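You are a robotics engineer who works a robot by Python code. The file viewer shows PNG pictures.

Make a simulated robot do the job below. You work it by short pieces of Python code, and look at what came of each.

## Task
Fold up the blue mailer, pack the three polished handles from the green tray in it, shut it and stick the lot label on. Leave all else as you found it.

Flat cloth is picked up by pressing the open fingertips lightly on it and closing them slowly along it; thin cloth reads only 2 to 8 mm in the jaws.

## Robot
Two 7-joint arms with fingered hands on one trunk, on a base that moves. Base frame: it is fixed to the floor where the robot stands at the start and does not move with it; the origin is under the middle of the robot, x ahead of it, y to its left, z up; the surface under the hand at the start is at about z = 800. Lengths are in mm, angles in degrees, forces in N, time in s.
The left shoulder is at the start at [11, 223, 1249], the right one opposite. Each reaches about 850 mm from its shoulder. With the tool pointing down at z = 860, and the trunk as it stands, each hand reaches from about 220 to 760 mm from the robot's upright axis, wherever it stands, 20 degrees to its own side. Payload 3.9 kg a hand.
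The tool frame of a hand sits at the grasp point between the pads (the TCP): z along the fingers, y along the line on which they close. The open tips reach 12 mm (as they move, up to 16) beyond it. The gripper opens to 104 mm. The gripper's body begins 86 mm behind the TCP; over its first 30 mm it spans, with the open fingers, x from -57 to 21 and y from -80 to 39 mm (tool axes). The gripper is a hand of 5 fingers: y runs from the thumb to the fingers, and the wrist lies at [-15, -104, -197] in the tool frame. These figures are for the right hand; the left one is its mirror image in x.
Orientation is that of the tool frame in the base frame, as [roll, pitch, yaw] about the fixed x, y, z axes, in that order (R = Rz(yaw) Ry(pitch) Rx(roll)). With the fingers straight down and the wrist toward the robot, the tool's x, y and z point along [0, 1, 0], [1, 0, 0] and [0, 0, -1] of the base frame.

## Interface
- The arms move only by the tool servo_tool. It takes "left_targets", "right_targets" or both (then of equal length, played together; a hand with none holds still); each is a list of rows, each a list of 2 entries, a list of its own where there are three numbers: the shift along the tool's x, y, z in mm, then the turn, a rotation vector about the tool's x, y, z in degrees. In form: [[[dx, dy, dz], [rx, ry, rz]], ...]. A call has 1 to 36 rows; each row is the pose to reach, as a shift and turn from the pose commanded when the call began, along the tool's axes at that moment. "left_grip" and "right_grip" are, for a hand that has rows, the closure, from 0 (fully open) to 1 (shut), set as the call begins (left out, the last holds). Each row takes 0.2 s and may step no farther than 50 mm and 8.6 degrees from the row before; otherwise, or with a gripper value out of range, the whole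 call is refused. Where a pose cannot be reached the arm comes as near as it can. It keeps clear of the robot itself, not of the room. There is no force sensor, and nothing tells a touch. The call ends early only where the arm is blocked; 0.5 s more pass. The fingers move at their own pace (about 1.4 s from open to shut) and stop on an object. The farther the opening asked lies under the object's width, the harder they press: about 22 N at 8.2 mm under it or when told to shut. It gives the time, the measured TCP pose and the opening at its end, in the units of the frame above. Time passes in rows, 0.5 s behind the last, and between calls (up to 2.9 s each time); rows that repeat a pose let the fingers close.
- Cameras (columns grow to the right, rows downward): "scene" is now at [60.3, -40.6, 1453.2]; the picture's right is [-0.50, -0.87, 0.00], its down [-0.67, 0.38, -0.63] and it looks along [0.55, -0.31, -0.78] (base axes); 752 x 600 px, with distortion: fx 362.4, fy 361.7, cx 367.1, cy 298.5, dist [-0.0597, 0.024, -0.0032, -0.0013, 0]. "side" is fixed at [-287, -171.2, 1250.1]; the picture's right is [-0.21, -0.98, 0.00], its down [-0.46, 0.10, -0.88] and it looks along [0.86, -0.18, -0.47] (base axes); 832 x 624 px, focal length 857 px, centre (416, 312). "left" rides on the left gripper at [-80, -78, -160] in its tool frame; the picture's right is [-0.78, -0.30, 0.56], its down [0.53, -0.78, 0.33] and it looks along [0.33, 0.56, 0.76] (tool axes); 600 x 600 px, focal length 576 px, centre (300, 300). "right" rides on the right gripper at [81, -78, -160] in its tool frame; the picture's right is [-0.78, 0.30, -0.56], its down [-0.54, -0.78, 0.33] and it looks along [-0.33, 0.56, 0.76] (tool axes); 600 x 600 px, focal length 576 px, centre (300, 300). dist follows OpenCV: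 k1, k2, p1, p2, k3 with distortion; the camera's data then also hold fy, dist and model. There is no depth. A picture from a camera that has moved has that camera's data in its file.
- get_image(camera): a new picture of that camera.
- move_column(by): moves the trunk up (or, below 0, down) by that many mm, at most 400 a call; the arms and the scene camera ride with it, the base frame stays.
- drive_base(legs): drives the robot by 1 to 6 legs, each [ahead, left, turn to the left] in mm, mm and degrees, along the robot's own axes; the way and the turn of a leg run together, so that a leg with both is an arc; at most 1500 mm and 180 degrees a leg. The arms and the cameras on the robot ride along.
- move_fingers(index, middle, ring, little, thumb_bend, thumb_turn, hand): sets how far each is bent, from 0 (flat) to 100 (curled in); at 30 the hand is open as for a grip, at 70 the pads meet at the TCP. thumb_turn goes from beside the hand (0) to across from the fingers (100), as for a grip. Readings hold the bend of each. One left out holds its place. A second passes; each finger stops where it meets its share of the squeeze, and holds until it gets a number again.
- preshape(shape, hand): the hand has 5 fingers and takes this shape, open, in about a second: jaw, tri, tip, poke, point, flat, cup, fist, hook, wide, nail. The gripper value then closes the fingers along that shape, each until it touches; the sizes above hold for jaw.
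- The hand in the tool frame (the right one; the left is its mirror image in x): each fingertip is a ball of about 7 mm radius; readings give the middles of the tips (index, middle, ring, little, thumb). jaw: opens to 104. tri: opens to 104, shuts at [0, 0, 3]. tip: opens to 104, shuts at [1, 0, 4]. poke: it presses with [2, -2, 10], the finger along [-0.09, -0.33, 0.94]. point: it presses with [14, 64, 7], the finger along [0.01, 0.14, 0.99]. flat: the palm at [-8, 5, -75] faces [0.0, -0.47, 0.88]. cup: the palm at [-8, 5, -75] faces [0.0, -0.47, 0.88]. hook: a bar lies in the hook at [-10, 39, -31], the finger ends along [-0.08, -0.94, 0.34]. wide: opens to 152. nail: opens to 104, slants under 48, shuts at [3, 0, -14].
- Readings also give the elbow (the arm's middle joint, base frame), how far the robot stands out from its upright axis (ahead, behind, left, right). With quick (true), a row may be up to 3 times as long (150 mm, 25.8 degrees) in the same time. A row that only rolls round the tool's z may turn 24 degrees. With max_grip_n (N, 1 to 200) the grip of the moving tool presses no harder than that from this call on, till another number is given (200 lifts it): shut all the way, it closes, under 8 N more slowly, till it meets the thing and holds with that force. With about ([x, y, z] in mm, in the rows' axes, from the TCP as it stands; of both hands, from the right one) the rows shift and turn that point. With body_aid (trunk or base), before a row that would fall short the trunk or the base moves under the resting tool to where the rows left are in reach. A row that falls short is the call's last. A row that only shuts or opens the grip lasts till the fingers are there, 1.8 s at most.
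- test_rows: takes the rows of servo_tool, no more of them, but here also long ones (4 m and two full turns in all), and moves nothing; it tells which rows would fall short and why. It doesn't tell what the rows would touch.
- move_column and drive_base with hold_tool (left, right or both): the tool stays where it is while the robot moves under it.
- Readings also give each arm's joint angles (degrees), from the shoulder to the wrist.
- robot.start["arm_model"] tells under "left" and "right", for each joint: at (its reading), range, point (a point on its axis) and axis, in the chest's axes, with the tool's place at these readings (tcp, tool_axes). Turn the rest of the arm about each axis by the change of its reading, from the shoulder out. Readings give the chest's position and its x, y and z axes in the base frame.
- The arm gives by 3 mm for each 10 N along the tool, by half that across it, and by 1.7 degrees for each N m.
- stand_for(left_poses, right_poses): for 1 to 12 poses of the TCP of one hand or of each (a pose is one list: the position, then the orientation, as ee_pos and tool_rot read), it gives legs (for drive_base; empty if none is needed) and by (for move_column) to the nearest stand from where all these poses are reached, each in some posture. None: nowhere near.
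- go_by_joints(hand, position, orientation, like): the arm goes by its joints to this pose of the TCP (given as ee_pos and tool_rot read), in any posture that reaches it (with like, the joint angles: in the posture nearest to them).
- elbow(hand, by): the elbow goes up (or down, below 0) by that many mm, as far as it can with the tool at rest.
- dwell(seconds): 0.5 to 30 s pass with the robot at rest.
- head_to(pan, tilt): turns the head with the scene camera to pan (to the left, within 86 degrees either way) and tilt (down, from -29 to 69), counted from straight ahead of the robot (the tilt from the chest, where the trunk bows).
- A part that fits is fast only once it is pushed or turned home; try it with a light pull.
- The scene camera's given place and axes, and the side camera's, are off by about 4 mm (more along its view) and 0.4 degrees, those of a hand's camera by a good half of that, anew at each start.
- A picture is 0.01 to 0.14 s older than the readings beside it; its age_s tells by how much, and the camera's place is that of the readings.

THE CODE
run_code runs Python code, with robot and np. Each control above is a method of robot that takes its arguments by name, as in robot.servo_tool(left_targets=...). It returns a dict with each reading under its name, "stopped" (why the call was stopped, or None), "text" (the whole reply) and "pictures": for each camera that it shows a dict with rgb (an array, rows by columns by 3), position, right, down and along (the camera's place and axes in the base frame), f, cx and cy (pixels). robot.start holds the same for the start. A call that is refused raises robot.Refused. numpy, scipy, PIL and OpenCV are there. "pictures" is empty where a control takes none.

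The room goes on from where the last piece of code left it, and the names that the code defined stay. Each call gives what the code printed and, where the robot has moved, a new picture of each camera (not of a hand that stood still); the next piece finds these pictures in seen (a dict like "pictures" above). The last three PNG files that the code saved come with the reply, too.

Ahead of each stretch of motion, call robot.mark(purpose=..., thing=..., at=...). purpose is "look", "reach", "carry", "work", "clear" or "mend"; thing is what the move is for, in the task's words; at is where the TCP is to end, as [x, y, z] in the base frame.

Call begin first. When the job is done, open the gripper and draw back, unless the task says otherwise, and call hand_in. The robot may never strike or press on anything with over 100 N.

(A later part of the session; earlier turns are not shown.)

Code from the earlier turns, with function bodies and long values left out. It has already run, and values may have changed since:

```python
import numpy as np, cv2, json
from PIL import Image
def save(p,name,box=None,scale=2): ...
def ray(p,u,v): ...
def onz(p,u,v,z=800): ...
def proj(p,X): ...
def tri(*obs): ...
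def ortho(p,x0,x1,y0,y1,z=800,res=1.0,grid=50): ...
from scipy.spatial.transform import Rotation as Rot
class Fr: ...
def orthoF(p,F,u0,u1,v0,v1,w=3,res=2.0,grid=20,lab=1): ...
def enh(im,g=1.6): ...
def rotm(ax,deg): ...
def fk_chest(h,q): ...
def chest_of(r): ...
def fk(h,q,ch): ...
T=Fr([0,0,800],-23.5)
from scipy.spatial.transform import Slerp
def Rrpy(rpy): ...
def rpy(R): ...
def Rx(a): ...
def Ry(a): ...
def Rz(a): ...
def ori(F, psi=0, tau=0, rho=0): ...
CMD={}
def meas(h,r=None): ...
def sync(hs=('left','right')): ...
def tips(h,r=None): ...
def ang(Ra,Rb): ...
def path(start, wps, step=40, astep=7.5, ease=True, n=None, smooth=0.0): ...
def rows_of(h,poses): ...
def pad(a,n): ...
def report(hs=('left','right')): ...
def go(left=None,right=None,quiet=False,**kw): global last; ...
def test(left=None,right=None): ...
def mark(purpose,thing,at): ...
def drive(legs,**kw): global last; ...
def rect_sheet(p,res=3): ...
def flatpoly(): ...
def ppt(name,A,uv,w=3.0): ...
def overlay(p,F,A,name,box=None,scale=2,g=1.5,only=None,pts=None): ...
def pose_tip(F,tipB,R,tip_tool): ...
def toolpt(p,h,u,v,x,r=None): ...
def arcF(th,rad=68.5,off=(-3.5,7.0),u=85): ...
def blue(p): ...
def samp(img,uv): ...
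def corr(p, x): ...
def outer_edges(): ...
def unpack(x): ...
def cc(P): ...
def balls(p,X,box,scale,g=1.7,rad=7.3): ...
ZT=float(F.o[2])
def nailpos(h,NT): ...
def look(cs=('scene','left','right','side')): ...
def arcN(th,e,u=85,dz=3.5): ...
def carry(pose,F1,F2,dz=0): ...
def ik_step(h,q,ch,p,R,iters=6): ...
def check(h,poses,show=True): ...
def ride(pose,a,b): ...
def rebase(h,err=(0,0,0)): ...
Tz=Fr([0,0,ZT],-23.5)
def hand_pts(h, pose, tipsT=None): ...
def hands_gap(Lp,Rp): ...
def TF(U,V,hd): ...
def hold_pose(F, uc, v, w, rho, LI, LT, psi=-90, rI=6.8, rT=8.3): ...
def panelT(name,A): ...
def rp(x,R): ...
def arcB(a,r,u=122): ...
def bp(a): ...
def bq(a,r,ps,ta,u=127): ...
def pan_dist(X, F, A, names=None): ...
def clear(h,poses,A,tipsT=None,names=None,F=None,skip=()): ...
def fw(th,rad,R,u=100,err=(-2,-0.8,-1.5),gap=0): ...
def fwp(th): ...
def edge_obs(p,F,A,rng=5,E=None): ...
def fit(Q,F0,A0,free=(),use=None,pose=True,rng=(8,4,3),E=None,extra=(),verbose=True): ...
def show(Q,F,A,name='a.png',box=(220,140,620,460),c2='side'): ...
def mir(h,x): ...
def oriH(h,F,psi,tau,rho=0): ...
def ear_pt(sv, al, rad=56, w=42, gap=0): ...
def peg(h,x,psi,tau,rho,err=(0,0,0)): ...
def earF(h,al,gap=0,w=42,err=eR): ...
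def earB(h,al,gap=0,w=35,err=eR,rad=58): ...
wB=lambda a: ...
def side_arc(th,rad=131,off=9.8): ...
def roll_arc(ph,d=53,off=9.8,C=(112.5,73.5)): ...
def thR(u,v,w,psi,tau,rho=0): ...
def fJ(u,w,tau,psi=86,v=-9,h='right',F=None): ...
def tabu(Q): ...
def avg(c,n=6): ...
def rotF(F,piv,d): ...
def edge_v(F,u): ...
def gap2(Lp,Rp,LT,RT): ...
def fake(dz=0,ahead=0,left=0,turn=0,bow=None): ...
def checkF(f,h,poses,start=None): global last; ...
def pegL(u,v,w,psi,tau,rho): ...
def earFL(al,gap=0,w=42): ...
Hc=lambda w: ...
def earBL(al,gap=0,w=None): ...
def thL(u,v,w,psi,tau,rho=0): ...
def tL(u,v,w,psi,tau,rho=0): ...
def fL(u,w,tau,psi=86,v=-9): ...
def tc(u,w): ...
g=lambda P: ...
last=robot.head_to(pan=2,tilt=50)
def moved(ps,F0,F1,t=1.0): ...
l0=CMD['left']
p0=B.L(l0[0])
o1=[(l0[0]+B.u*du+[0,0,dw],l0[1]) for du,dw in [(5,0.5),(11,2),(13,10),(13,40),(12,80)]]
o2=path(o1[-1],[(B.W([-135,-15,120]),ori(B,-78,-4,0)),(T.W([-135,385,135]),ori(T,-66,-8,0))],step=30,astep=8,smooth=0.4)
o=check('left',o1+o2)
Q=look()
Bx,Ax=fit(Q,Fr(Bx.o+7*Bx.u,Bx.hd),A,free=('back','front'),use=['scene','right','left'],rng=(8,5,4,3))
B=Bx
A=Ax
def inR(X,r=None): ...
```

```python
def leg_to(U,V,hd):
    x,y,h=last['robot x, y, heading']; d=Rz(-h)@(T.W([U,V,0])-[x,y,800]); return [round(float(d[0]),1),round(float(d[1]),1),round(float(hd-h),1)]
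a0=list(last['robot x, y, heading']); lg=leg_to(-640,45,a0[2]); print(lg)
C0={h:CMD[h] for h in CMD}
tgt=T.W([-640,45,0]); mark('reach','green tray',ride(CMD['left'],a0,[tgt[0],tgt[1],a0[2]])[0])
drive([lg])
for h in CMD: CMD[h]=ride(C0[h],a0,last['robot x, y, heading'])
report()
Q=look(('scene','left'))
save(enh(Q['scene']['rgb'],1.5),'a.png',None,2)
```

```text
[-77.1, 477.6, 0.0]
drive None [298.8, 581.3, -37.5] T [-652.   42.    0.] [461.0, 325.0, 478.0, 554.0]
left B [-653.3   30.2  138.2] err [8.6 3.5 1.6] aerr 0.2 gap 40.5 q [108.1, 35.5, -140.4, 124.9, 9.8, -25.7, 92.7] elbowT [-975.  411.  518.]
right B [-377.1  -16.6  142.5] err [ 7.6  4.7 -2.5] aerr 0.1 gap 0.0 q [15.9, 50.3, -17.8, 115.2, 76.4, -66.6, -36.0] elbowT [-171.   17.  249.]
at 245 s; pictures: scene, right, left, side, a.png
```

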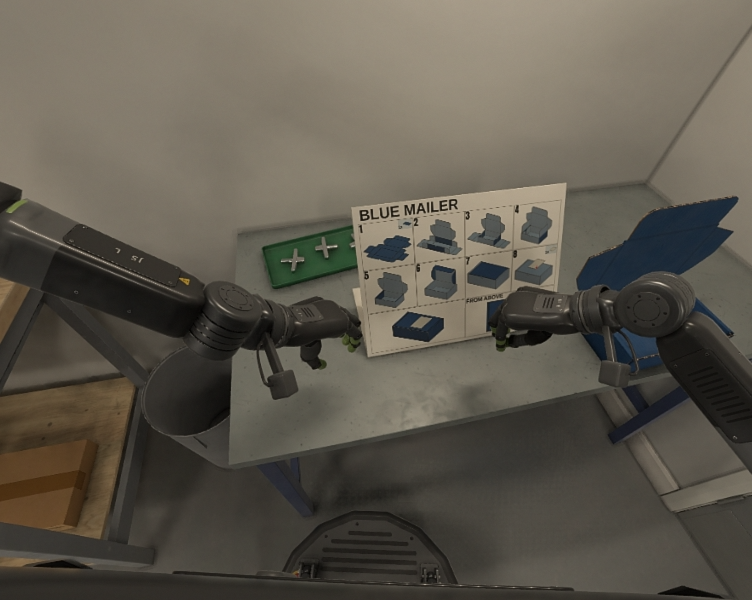

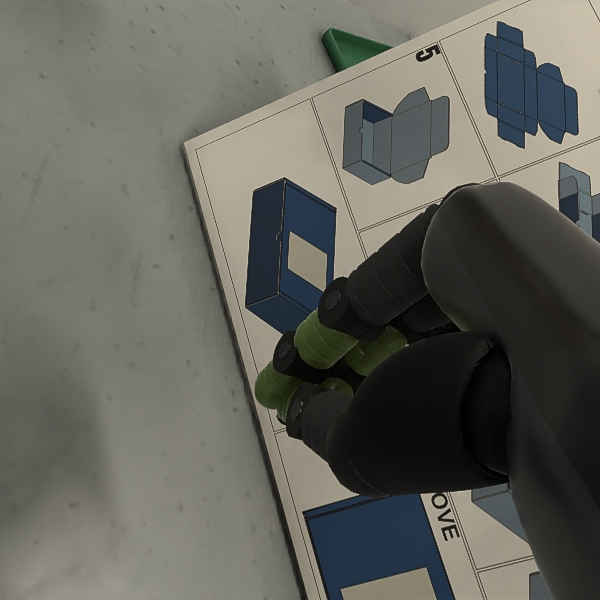

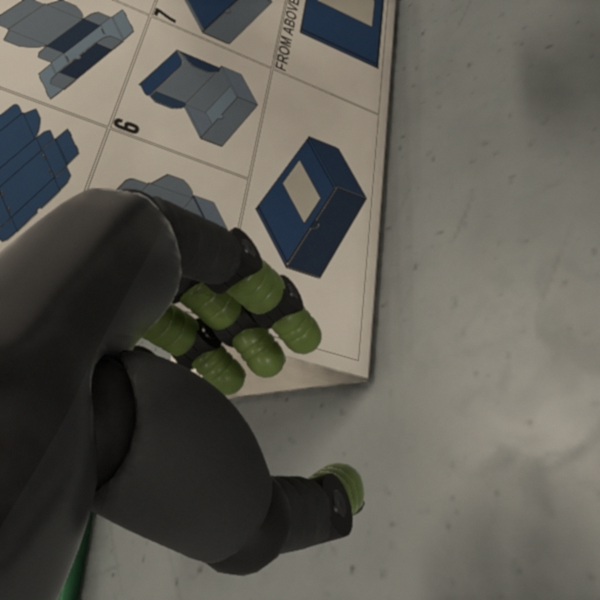

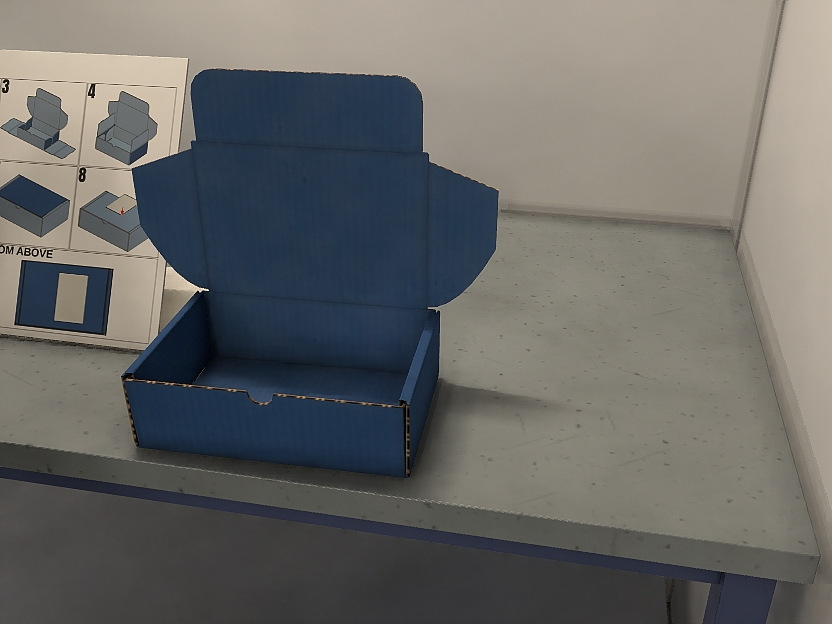

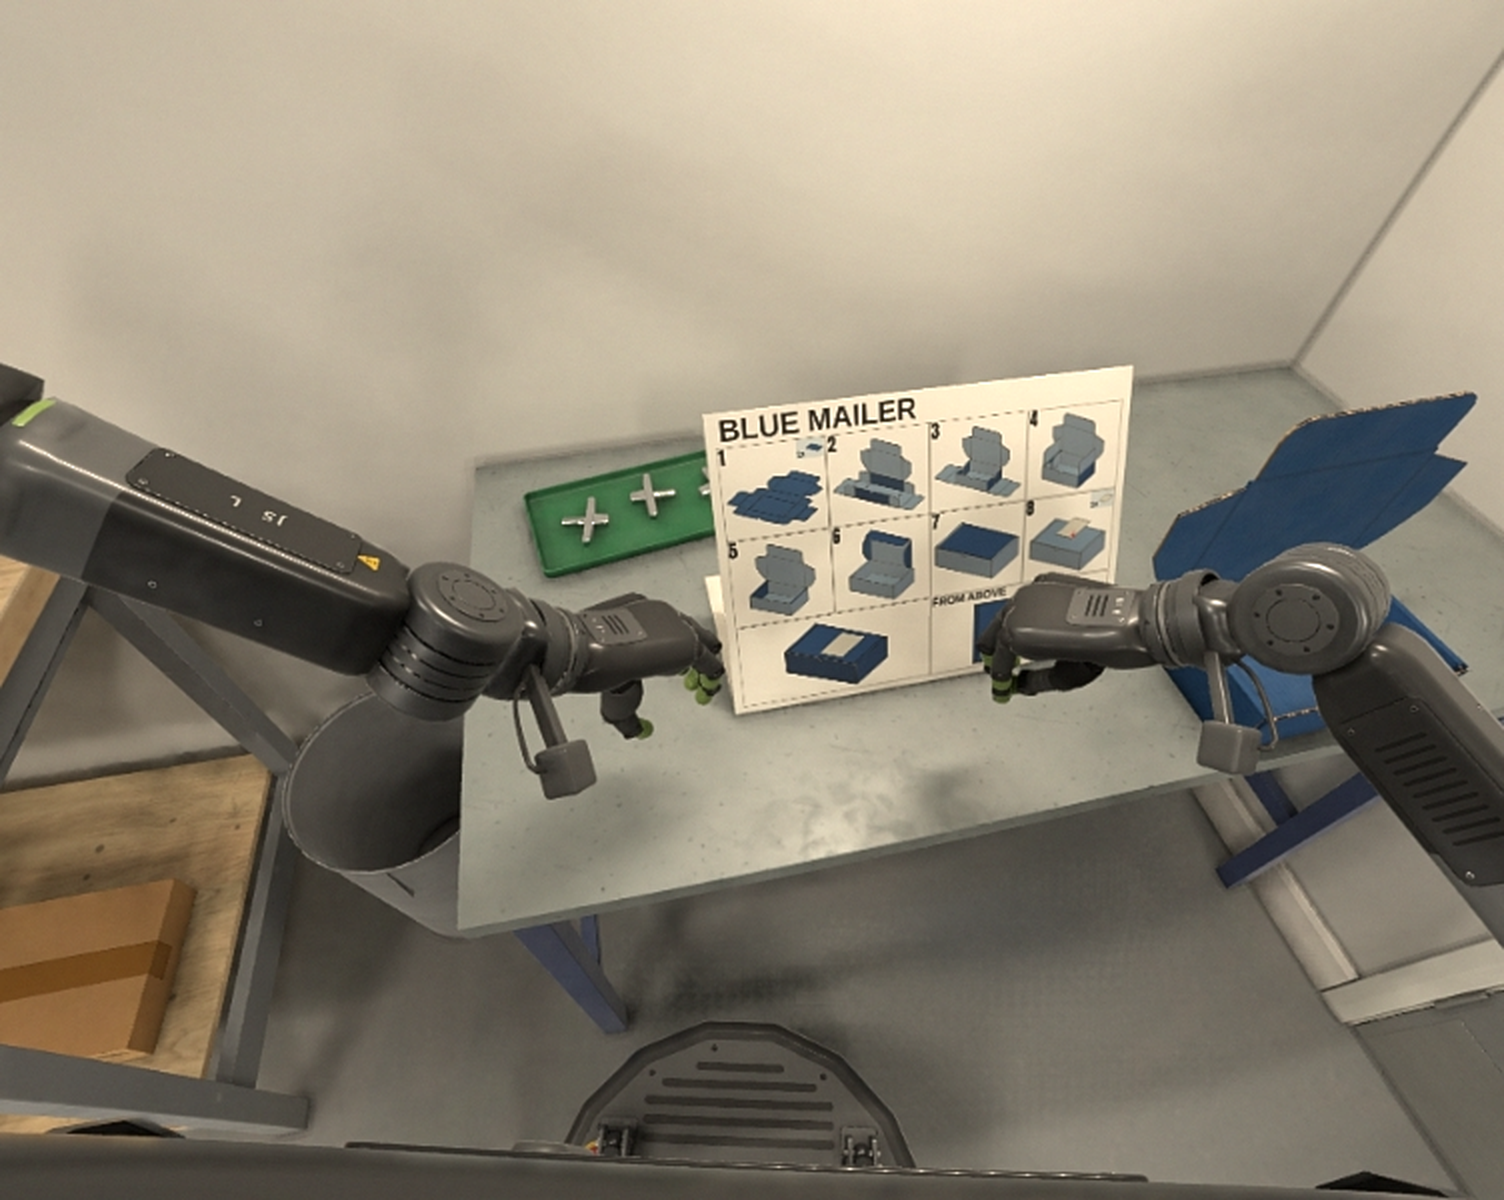

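```python
def reb(h,e):
    p,R=meas(h); CMD[h]=(p-T.R@np.array(e,float),R)
reb('left',(1.6,0.1,0.9)); reb('right',(-0.5,0.8,-2))
S=avg('scene',6)
im=orthoF(S,T,-800,-440,660,940,w=20,res=3.5,grid=20); Image.fromarray(enh(im,1.8)).save('a.png')
save(enh(S['rgb'],2),'b.png',(250,205,380,305),9)
print(T.L(S['position']))
for nm,uv in [('sheet BL',(367.5,357.5)),('sheet base back L',(352.5,288.5)),('table FL',(229,464)),('table BL',(237,234)),('table BR',(647,183))]: print(nm,T.L(onz(S,*uv,ZT+2)).round())
print('sheet TL',T.L(onz(S,351.5,207,ZT+271)).round(),'TR',T.L(onz(S,566.5,183,ZT+271)).round())
```

```text
[-631.75485054  108.97435027  651.45222695]
sheet BL [-554.  485.    0.]
sheet base back L [-549.  679.    0.]
table FL [-831.  326.    0.]
table BL [-826.  944.    0.]
table BR [486. 930.   0.]
sheet TL [-551.  630.  269.] TR [-134.  622.  269.]
at 245 s; pictures: a.png, b.png
```

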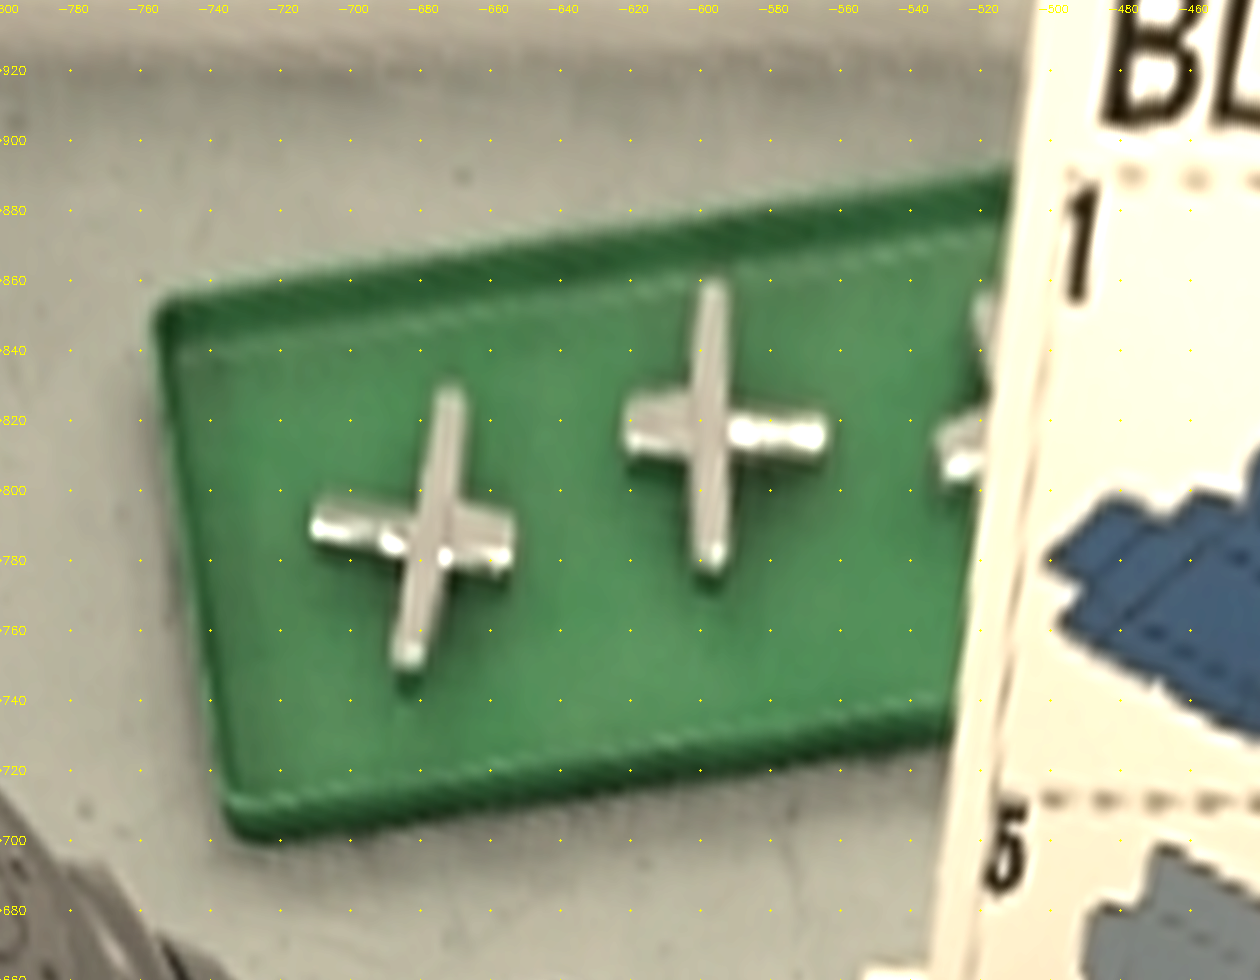

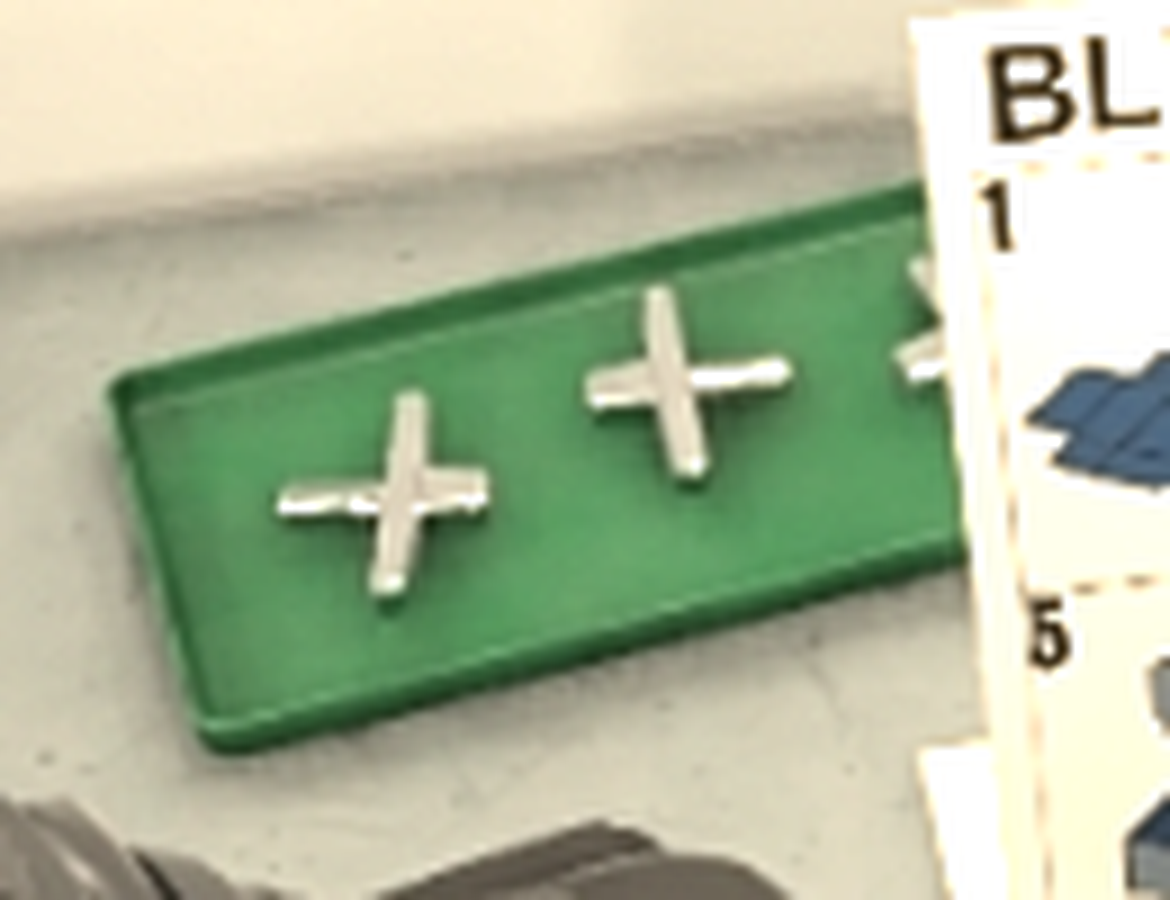

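```python
SH=np.array([[-554,485,0],[-136,480,0],[-134,624,271],[-551,630,271.]])
def sheet_d(X):
    x=Tz.L(X) if False else T.L(X)+[0,0,1.6]
    o=SH[0]; e1=SH[1]-o; e2=SH[3]-o; a=np.clip((x-o)@e1/(e1@e1),0,1); b=np.clip((x-o)@e2/(e2@e2),0,1)
    return np.linalg.norm(x-(o+a*e1+b*e2))
def chest_at(U,V,hd,dz=0):
    bow=max(0,-dz)*4/110; Rh=Rz(hd+1e-9); b=T.W([U,V,0]); b[2]=0
    return (b+Rh@[-29+bow*4,0,1248+dz],Rh@Ry(bow+1e-9))
TIPL=[[0,30,4],[9.5,-4,-47],[25,-7,-55],[36,-8,-61],[0,-30,3]]
def sim(h,poses,ch,q,tp=TIPL):
    out=[]
    for p,R in poses:
        q=ik_step(h,q,ch,p,R); _,_,pts=fk(h,q,ch)
        arm=[pts[3]+(pts[4]-pts[3])*t for t in (0,1)]+[pts[4]+(pts[5]-pts[4])*t for t in np.linspace(0.15,1,7)]
        da=min(sheet_d(x) for x in arm)-52
        hp=hand_pts(h,(p,R),tp); dh=min(sheet_d(c)-r for c,r in hp); dw=min(936-T.L(c)[1]-r for c,r in hp)
        out.append(np.r_[np.linalg.norm(pts[5]-pts[1]),da,dh,dw,T.L(pts[3]),q])
    return np.array(out)
def tp(U,V,w,psi,tau=0,rho=0): return (T.W([U,V,w-1.6]),ori(T,psi,tau,rho))
HH=[(-677,795,-54),(-597,828,-45),(-508,828,-38)]
def cyc(H,drop):
    top=tp(-600,720,308,-55,-5)
    down=[top,tp(H[0]-10,H[1]-15,200,H[2]),tp(H[0],H[1],60,H[2]),tp(H[0],H[1],15,H[2])]
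    up=down[-2::-1]+[tp(-470,600,312,-62,-8),tp(-320,480,265,-72,-10),tp(-170,410,170,-80,-10),(B.W([drop[0],drop[1],100]),ori(B,-85,-5)),(B.W([drop[0],drop[1],15]),ori(B,-85,0))]
    return down+up+up[-2:2:-1]
drops=[(-5,-15),(-60,-40),(-62,15)]
q0=last['left_joint angles']
for U,V,hd,dz in [(-400,140,-50,0),(-420,125,-50,-60),(-420,110,-50,-110),(-440,110,-55,-110),(-400,140,-42,-110),(-450,125,-55,-60)]:
    ch=chest_at(U,V,hd,dz); b=T.W([U,V,0])
    st=ride(CMD['left'],last['robot x, y, heading'],[b[0],b[1],hd]); st=(st[0]+[0,0,dz],st[1])
    wps=sum([cyc(H,d) for H,d in zip(HH,drops)],[])
    pre=path(st,[wps[0]]); ps=path(wps[0],wps[1:],step=45)
    o=sim('left',pre+ps,ch,q0)[len(pre):]
    print((U,V,hd,dz),'reach %.0f..%.0f arm %.0f hand %.0f wall %.0f'%(o[:,0].min(),o[:,0].max(),o[:,1].min(),o[:,2].min(),o[:,3].min()),o[:,7:].min(0).round(),o[:,7:].max(0).round())
print(robot.start['arm_model']['left']['range'])
```

```text
(-400, 140, -50, 0) reach 247..589 arm 45 hand 25 wall 38 [  89.  -48. -207.   50.   12.  -43.   53.] [ 171.   59. -123.  141.   67.   37.  113.]
(-420, 125, -50, -60) reach 268..584 arm 36 hand 25 wall 38 [ 102.  -51. -211.   52.   18.  -37.   54.] [ 177.   55. -121.  137.   81.   44.  123.]
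(-420, 110, -50, -110) reach 287..570 arm 26 hand 25 wall 38 [ 114.  -50. -212.   58.   20.  -30.   44.] [ 182.   52. -123.  133.  128.   51.  123.]
(-440, 110, -55, -110) reach 280..574 arm 33 hand 25 wall 38 [ 115.  -49. -219.   57.   21.  -29.   38.] [ 186.   58. -127.  135.  136.   51.  125.]
(-400, 140, -42, -110) reach 283..565 arm 27 hand 25 wall 38 [ 115.  -57. -205.   60.   20.  -31.   52.] [ 180.   45. -117.  134.   92.   51.  120.]
(-450, 125, -55, -60) reach 267..597 arm 45 hand 25 wall 38 [  98.  -51. -215.   45.   19.  -37.   54.] [ 179.   60. -124.  137.   94.   42.  132.]
[[-66.0, 170.0], [-23.0, 147.0], [-147.0, 147.0], [2.0, 144.0], [-164.0, 164.0], [-115.0, 115.0], [-172.0, 172.0]]
at 245 s; pictures: none, as the robot has not moved
```

```python
def ik_like(h,ch,pose,like,n=60):
    q=np.array(like,float)
    for t in np.linspace(0,1,12)[1:]:
        p0,R0,_=fk(h,like,ch); q=ik_step(h,q,ch,p0+(pose[0]-p0)*t,Slerp([0,1],Rot.from_matrix([R0,pose[1]]))(t).as_matrix(),10)
    return q
wps=sum([cyc(H,d) for H,d in zip(HH,drops)],[]); ps=path(wps[0],wps[1:],step=45)
for like in [(60,35,-60,90,30,-60,40),(70,30,-80,90,40,-60,40),(80,25,-100,90,50,-50,40)]:
  for U,V,hd,dz in [(-410,135,-50,0),(-430,125,-50,-60),(-440,120,-55,-60),(-430,110,-52,-110)]:
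    ch=chest_at(U,V,hd,dz); q=ik_like('left',ch,wps[0],like)
    o=sim('left',ps,ch,q)
    print(like[2],(U,V,hd,dz),'reach %.0f..%.0f arm %.0f'%(o[:,0].min(),o[:,0].max(),o[:,1].min()),'q0',q.round(),o[:,7:].min(0).round(),o[:,7:].max(0).round())
```

```text
-60 (-410, 135, -50, 0) reach 257..599 arm 49 q0 [ 58.  87. -48. 101. 102. -59. -17.] [ 39. -22. -87.  44.  32. -71. -61.] [ 66.  88. -49. 139. 115. -37.  42.]
-60 (-430, 125, -50, -60) reach 274..593 arm 25 q0 [ 68.  81. -43.  98.  98. -72. -12.] [ 44. -23. -87.  47.  40. -77. -49.] [ 77.  82. -44. 136. 107. -46.  45.]
-60 (-440, 120, -55, -60) reach 265..589 arm 15 q0 [ 65.  89. -43. 101. 102. -68. -11.] [ 43. -18. -83.  49.  39. -79. -51.] [ 73.  91. -42. 138. 117. -41.  45.]
-60 (-430, 110, -52, -110) reach 285..574 arm 7 q0 [ 77.  79. -39.  94.  98. -83. -12.] [ 48. -17. -84.  57.  45. -82. -46.] [ 84.  82. -40. 134. 108. -51.  45.]
-80 (-410, 135, -50, 0) reach 257..599 arm 52 q0 [ 76.  87. -68. 101. 103. -58. -18.] [  50.  -22. -103.   44.   34.  -64.  -66.] [ 98.  88. -69. 139. 129. -27.  58.]
-80 (-430, 125, -50, -60) reach 274..593 arm 35 q0 [ 85.  83. -62.  98. 101. -69. -13.] [ 58. -22. -97.  47.  44. -68. -52.] [ 99.  83. -63. 136. 118. -37.  55.]
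-80 (-440, 120, -55, -60) reach 265..589 arm 24 q0 [ 84.  90. -62. 101. 102. -68. -12.] [ 58. -18. -95.  49.  43. -69. -54.] [ 97.  91. -63. 138. 125. -36.  56.]
-80 (-430, 110, -52, -110) reach 285..574 arm 22 q0 [ 92.  81. -58.  94. 101. -79. -12.] [ 63. -17. -93.  57.  51. -78. -48.] [101.  83. -58. 134. 116. -44.  53.]
-100 (-410, 135, -50, 0) reach 257..599 arm 51 q0 [ 99.  88. -92. 101. 104. -57. -18.] [  63.  -23. -164.   44.   29.  -56.  -73.] [164.  88. -93. 139. 145. -13.  85.]
-100 (-430, 125, -50, -60) reach 274..593 arm 56 q0 [106.  83. -86.  98. 104. -66. -13.] [  74.  -23. -127.   47.   44.  -65.  -57.] [145.  84. -87. 136. 130. -23.  77.]
-100 (-440, 120, -55, -60) reach 265..589 arm 59 q0 [107.  90. -86. 101. 102. -68. -12.] [  77.  -19. -125.   49.   43.  -68.  -59.] [146.  91. -87. 138. 135. -22.  78.]
-100 (-430, 110, -52, -110) reach 285..574 arm 59 q0 [113.  82. -82.  94. 104. -75. -13.] [  82.  -18. -112.   57.   55.  -74.  -52.] [135.  84. -83. 134. 125. -33.  67.]
at 245 s; pictures: none, as the robot has not moved
```

```python
for like in [(76,27,-92,90,46,-54,40)]:
  for U,V,hd,dz in [(-450,85,-62,-60),(-460,70,-65,-80),(-470,50,-70,-110),(-455,75,-62,-110),(-480,60,-70,-60),(-440,100,-58,-80)]:
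    ch=chest_at(U,V,hd,dz); q=ik_like('left',ch,wps[0],like)
    o=sim('left',ps,ch,q)
    print((U,V,hd,dz),'sh',T.L(fk('left',q,ch)[2][1]).round(),'reach %.0f..%.0f arm %.0f'%(o[:,0].min(),o[:,0].max(),o[:,1].min()),'q0',q.round(),o[:,7:].min(0).round(),o[:,7:].max(0).round(),'elbow',o[:,4:7].min(0).round(),o[:,4:7].max(0).round())
```

```text
(-450, 85, -62, -60) sh [-615.  240.  387.] reach 271..586 arm 56 q0 [ 97.  95. -75.  97. 102. -69. -14.] [  72.   -9. -109.   51.   45.  -70.  -64.] [123.  96. -77. 137. 142. -27.  66.] elbow [-881.  431.  290.] [-368.  568.  441.]
(-460, 70, -65, -80) sh [-614.  235.  366.] reach 279..581 arm 51 q0 [100.  96. -73.  95. 101. -73. -14.] [  78.   -5. -105.   53.   49.  -74.  -62.] [120.  98. -74. 135. 140. -31.  61.] elbow [-875.  434.  279.] [-371.  563.  413.]
(-470, 50, -70, -110) sh [-606.  231.  336.] reach 287..568 arm 39 q0 [103.  98. -67.  91. 100. -80. -14.] [  81.    3. -109.   59.   53.  -81.  -59.] [115. 101. -69. 133. 136. -36.  55.] elbow [-860.  439.  259.] [-372.  559.  368.]
(-455, 75, -62, -110) sh [-615.  235.  336.] reach 289..575 arm 42 q0 [104.  91. -70.  92. 101. -79. -13.] [  79.   -7. -100.   56.   54.  -79.  -54.] [118.  93. -71. 133. 130. -37.  58.] elbow [-870.  442.  263.] [-373.  563.  387.]
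(-480, 60, -70, -60) sh [-621.  236.  387.] reach 278..593 arm 55 q0 [ 96. 102. -74.  97. 101. -69. -13.] [  75.   -3. -117.   47.   46.  -73.  -68.] [126. 103. -76. 135. 150. -25.  66.] elbow [-884.  423.  292.] [-369.  564.  437.]
(-440, 100, -58, -80) sh [-613.  245.  366.] reach 270..577 arm 45 q0 [100.  91. -74.  97. 102. -72. -13.] [  73.  -12. -105.   55.   48.  -72.  -57.] [119.  92. -75. 137. 132. -32.  63.] elbow [-880.  436.  279.] [-369.  573.  424.]
at 245 s; pictures: none, as the robot has not moved
```

```python
ST=(-455,78,-63); b=T.W([ST[0],ST[1],0]); new=[b[0],b[1],ST[2]]
cp=np.array(last['chest position']); ca=np.array(last['chest axes'])[0]; hd0=np.degrees(np.arctan2(ca[1],ca[0])); bb=cp+29*np.array([np.cos(np.radians(hd0)),np.sin(np.radians(hd0)),0])
old=[bb[0],bb[1],hd0]; print(old,last['robot x, y, heading'],T.L([bb[0],bb[1],800]))
PRE=tp(-748,680,140,-48)
chN=chest_at(*ST,-70); qP=ik_like('left',chN,PRE,(76,27,-92,90,46,-54,40)); print('qP',qP.round(),T.L(fk('left',qP,chN)[2][3]).round())
PRE0=ride((PRE[0]+[0,0,70],PRE[1]),new,old); print(T.L(PRE0[0]))
ch0=chest_of(last); qP0=ik_like('left',ch0,PRE0,qP); print(qP0.round())
q0=np.array(last['left_joint angles'])
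for t in np.linspace(0,1,11):
    q=q0+(qP0-q0)*t; p,R,pts=fk('left',q,ch0); hp=hand_pts('left',(p,R)); print(round(t,1),T.L(p).round(),'sheet',round(min(sheet_d(c)-r for c,r in hp)),'elbow',T.L(pts[3]).round())
Rh=Fr(np.array([old[0],old[1],0]),old[2])
RP=(Rh.W([335,330,1000]),ori(Rh,25,-15,0)); print(T.L(RP[0]),T.L(ride(RP,old,new)[0]))
Rp=path(CMD['right'],[RP],step=40,astep=8); o=check('right',Rp)
```

```text
[np.float64(299.50613332460205), np.float64(575.7444674549128), np.float64(-37.50361382384723)] [298.8, 581.3, -37.5] [-647.42005595   45.08754657    0.        ]
qP [ 82. 115. -92.  98. 115. -46. -37.] [-927.  339.  398.]
[-1171.01890836   462.33716222   208.4       ]
[ 81. 113. -93.  97. 114. -46. -36.]
0.0 [-621.  426.  138.] sheet 95 elbow [-974.  410.  518.]
0.1 [-650.  471.  141.] sheet 92 elbow [-1013.   397.   500.]
0.2 [-693.  509.  142.] sheet 105 elbow [-1049.   377.   483.]
0.3 [-746.  537.  140.] sheet 148 elbow [-1083.   352.   468.]
0.4 [-807.  553.  137.] sheet 208 elbow [-1113.   322.   456.]
0.5 [-870.  558.  136.] sheet 273 elbow [-1139.   287.   447.]
0.6 [-935.  553.  137.] sheet 340 elbow [-1161.   248.   443.]
0.7 [-998.  538.  144.] sheet 406 elbow [-1177.   207.   443.]
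0.8 [-1059.   518.   157.] sheet 470 elbow [-1187.   164.   446.]
0.9 [-1117.   492.   178.] sheet 533 elbow [-1191.   120.   455.]
1.0 [-1171.   462.   208.] sheet 594 elbow [-1189.    77.   467.]
[-242.52167873  284.21576348  200.        ] [ 13.40004813 119.54990873 200.        ]
right elbowT end [-195. -154.  281.] max U -153 worst U -102 min z 254 wrist maxU -199 reach 282..364
   q end [-34.  52.  35. 134.  71. -56.  -8.] min [-34.  52. -15. 117.  71. -65. -34.] max [ 12.  61.  35. 134.  77. -53.  -8.]
at 245 s; pictures: none, as the robot has not moved
```

```python
PREh=(PRE[0]+[0,0,70],PRE[1]); Uo,Vo=T.L([old[0],old[1],800])[:2]
# back-propagate the wanted end posture to the present stand
q=ik_like('left',chest_at(*ST,0),PREh,qP)
for t in np.linspace(1,0,21):
    q=ik_step('left',q,chest_at(Uo+(ST[0]-Uo)*t,Vo+(ST[1]-Vo)*t,old[2]+(ST[2]-old[2])*t,0),*PREh)
qS=ik_step('left',q,ch0,*PREh); print('start posture',qS.round())
for t in np.linspace(0,1,9):
    q=q0+(qS-q0)*t; p,R,pts=fk('left',q,ch0); hp=hand_pts('left',(p,R)); print(round(t,2),T.L(p).round(),'sheet',round(min(sheet_d(c)-r for c,r in hp)),'elbow',T.L(pts[3]).round())
rows=path(CMD['left'],[tp(-700,500,175,-58,-4),PREh],step=42,smooth=0.5); o=sim('left',rows,ch0,q0); print(o[-1].round(),o[:,2].min())
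```

```text
start posture [ 83.  48. -86.  78.  89. -51.  -5.]
0.0 [-621.  426.  138.] sheet 95 elbow [-974.  410.  518.]
0.12 [-616.  480.  148.] sheet 62 elbow [-980.  411.  504.]
0.25 [-620.  530.  158.] sheet 42 elbow [-986.  411.  491.]
0.38 [-633.  573.  168.] sheet 32 elbow [-993.  409.  477.]
0.5 [-652.  608.  177.] sheet 50 elbow [-1000.   407.   465.]
0.62 [-675.  635.  185.] sheet 80 elbow [-1007.   404.   453.]
0.75 [-700.  655.  192.] sheet 109 elbow [-1015.   400.   442.]
0.88 [-724.  670.  199.] sheet 139 elbow [-1023.   395.   431.]
1.0 [-748.  680.  208.] sheet 166 elbow [-1031.   390.   421.]
[ 515.  264.  166.  186. -900.  398.  600.  123.   19. -173.   78.   30.
   22.  104.] 103.38080161291812
at 245 s; pictures: none, as the robot has not moved
```

```python
def rpy(R): return [float(x) for x in Rot.from_matrix(R).as_euler('xyz',degrees=True)]
Lp=path(CMD['left'],[tp(-705,455,165,-62,-6)],n=4)
o=sim('left',Lp,ch0,q0); q1=o[-1,7:]; print(q1.round())
print(min(min(sheet_d(c)-r for c,r in hand_pts('left',fk('left',q1+(qS-q1)*t,ch0)[:2])) for t in np.linspace(0,1,11)))
mark('reach','first handle in the green tray',PREh[0])
r=go(left=Lp,right=Rp)
last=robot.go_by_joints(hand='left',position=[float(x) for x in PREh[0]],orientation=rpy(PREh[1]),like=[float(x) for x in qS]); print(last['stopped'])
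CMD['left']=PREh; report()
```

```text
[ 123.   45. -154.  127.   13.  -15.   89.]
86.35912096047734
left B [-738.7   65.2  165. ] err [-0.7  3.1  0. ] aerr 0.4 gap 40.5 q [118.7, 51.0, -147.2, 126.2, 32.5, -17.2, 65.7] elbowT [-1057.   359.   538.]
right B [-282.7 -119.8  201.7] err [-3.5 -1.4  0.1] aerr 0.2 gap 0.0 q [-31.5, 50.2, 34.8, 135.0, 70.0, -58.3, -8.4] elbowT [-202. -151.  270.]
None
left B [-776.3  288.1  208. ] err [-0.1  0.1 -2. ] aerr 0.3 gap 40.5 q [79.9, 47.8, -81.9, 78.0, 86.1, -52.2, -5.2] elbowT [-1029.   388.   414.]
right B [-281.3 -118.1  201.6] err [-2.1  0.3  0. ] aerr 0.3 gap 0.0 q [-31.6, 49.5, 34.2, 134.5, 69.6, -57.9, -9.2] elbowT [-204. -152.  268.]
at 250 s; pictures: scene, right, left, side
```

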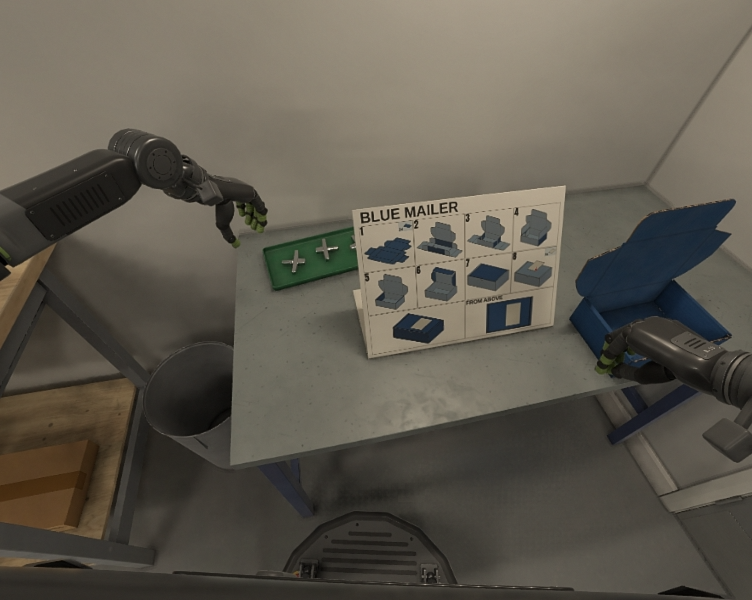

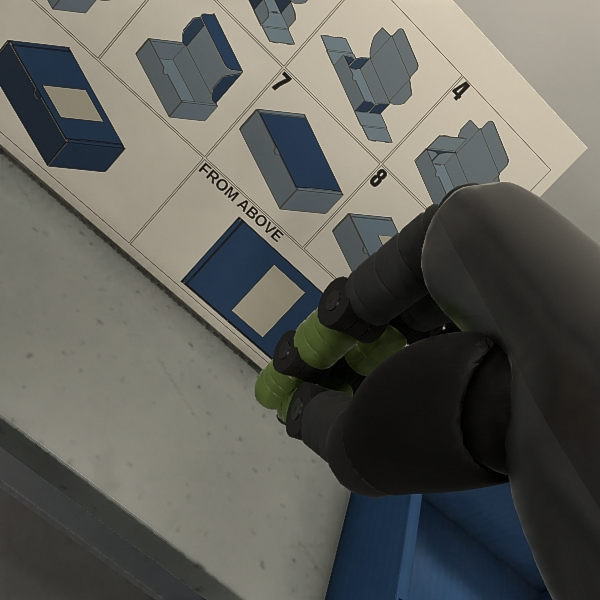

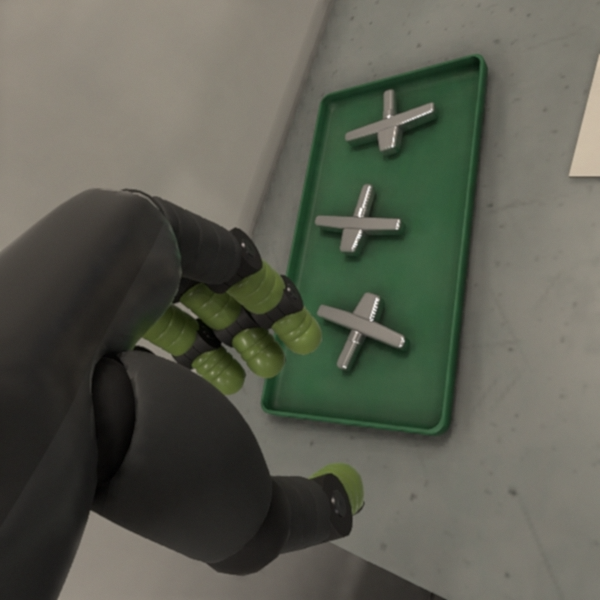

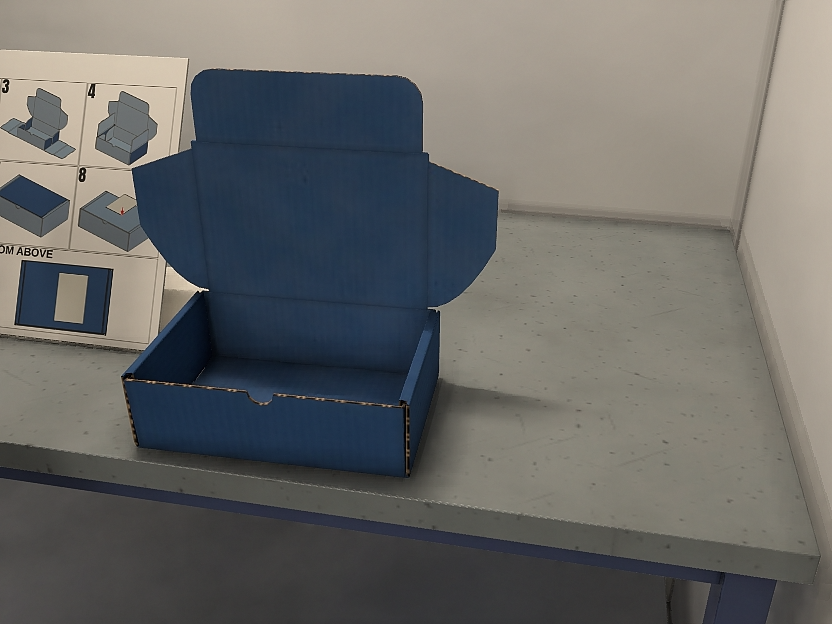

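```python
L1=avg('left',4); S2=avg('scene',4)
print(tri((L1,364,327),(S2,293,263)),tri((L1,359,224),(S2,326,249)))
for X in (tri((L1,364,327),(S2,293,263))[0],tri((L1,359,224),(S2,326,249))[0]): print(T.L(X).round(1))
im=orthoF(L1,T,-780,-420,690,920,w=11,res=3.5,grid=20); Image.fromarray(enh(im,1.6)).save('a.png')
save(enh(L1['rgb'],1.6),'b.png',(280,60,480,400),3.2)
```

```text
(array([994.74074449, 311.16990601, 814.70802622]), [1.4, 1.4]) (array([996.76834142, 215.40894195, 806.28636445]), [1.7, 1.7])
[-682.   788.2   14.7]
[-595.   828.2    6.3]
at 250 s; pictures: a.png, b.png
```

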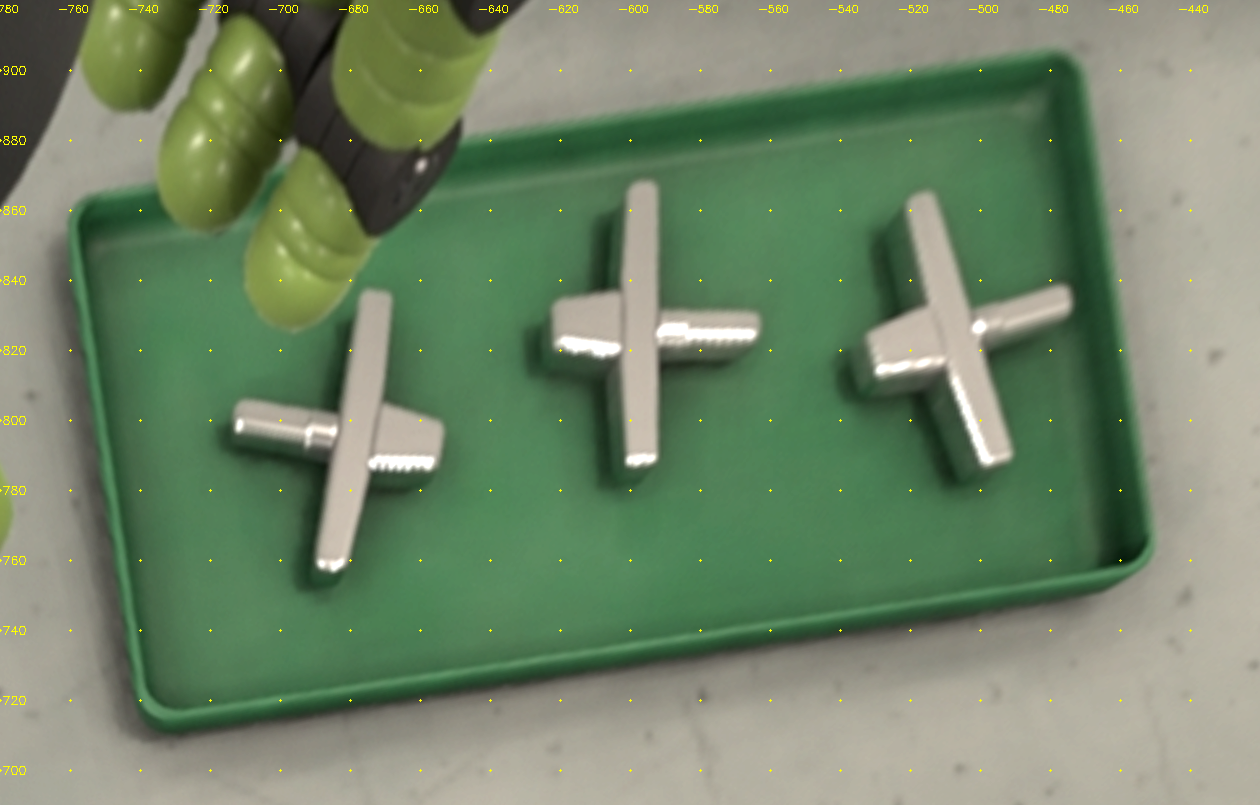

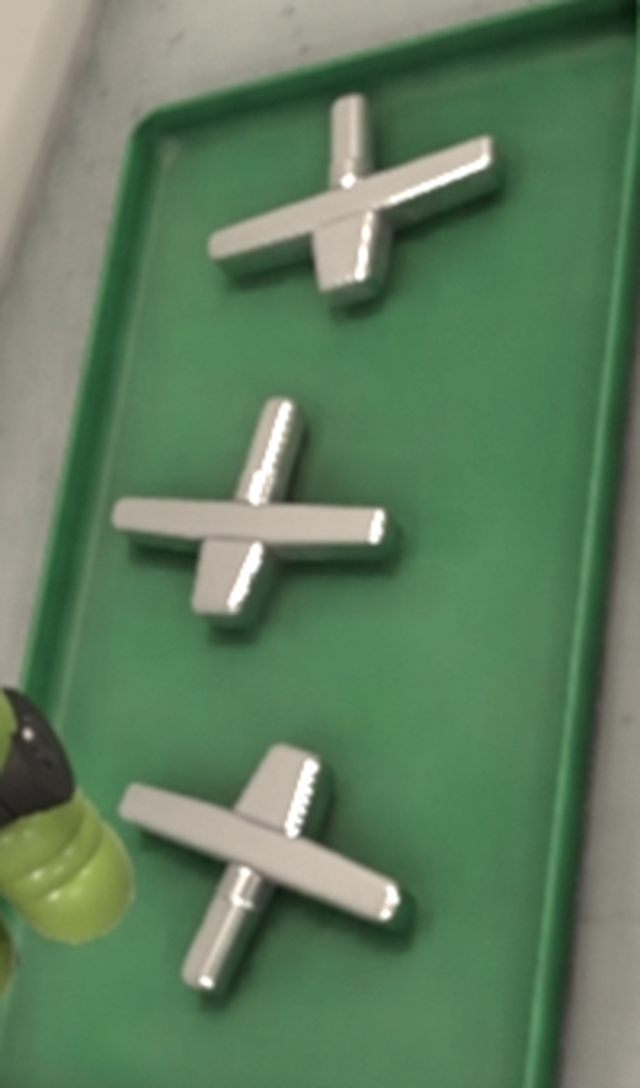

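```python
def base_now():
    cp=np.array(last['chest position']); return last['robot x, y, heading']
lg=leg_to(*ST); print(lg)
last=robot.drive_base(legs=[lg],hold_tool='left'); print(last['stopped'],last['robot x, y, heading'],T.L(last['robot x, y, heading'][:2]+[800]).round())
report(['left'])
if not last['stopped']:
    last=robot.move_column(by=-70); print(last['stopped'])
    last=robot.preshape(shape='tip',hand='left')
    reb('left',(0.5,0.5,-0.5)); reb('right',(-1,0.5,-1)); report()
    print(T.L(meas('left')[0]),T.L(meas('right')[0]),last['left_fingertips'],T.L(fk('left',last['left_joint angles'],chest_of(last))[2][1]))
    L2=avg('left',4); im=orthoF(L2,T,-780,-420,690,920,w=15,res=3.5,grid=20); Image.fromarray(enh(im,1.6)).save('a.png')
```

```text
[82.4, -182.9, -25.5]
None [208.8, 396.5, -63.2] [-447.   33.    0.]
left B [-775.4  287.2  210.4] err [ 0.8 -0.8  0.4] aerr 0.2 gap 40.5 q [73.3, 106.3, -88.1, 85.3, 120.9, -45.8, -42.8] elbowT [-905.  338.  478.]
None
left B [-774.7  286.4  138.3] err [ 0.5  0.5 -0.5] aerr 0.0 gap 101.8 q [64.8, 108.0, -82.1, 86.4, 126.7, -43.1, -46.1] elbowT [-896.  339.  422.]
right B [ -22.9 -333.1  132.3] err [-1.   0.5 -1. ] aerr 0.0 gap 0.0 q [-31.6, 48.4, 36.0, 135.7, 70.1, -58.3, -9.9] elbowT [-132. -332.  198.]
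[-746.43226439  678.42974188  136.7       ] [ 18.30363773  75.02077609 130.7       ] [[-1.0, 57.4, 2.5], [8.7, -4.4, -43.6], [25.4, -6.9, -50.5], [36.2, -9.1, -55.3], [-0.1, -58.9, 2.7]] [-611.77907096  191.01147583  381.1789639 ]
at 257 s; pictures: scene, right, left, side, a.png
```

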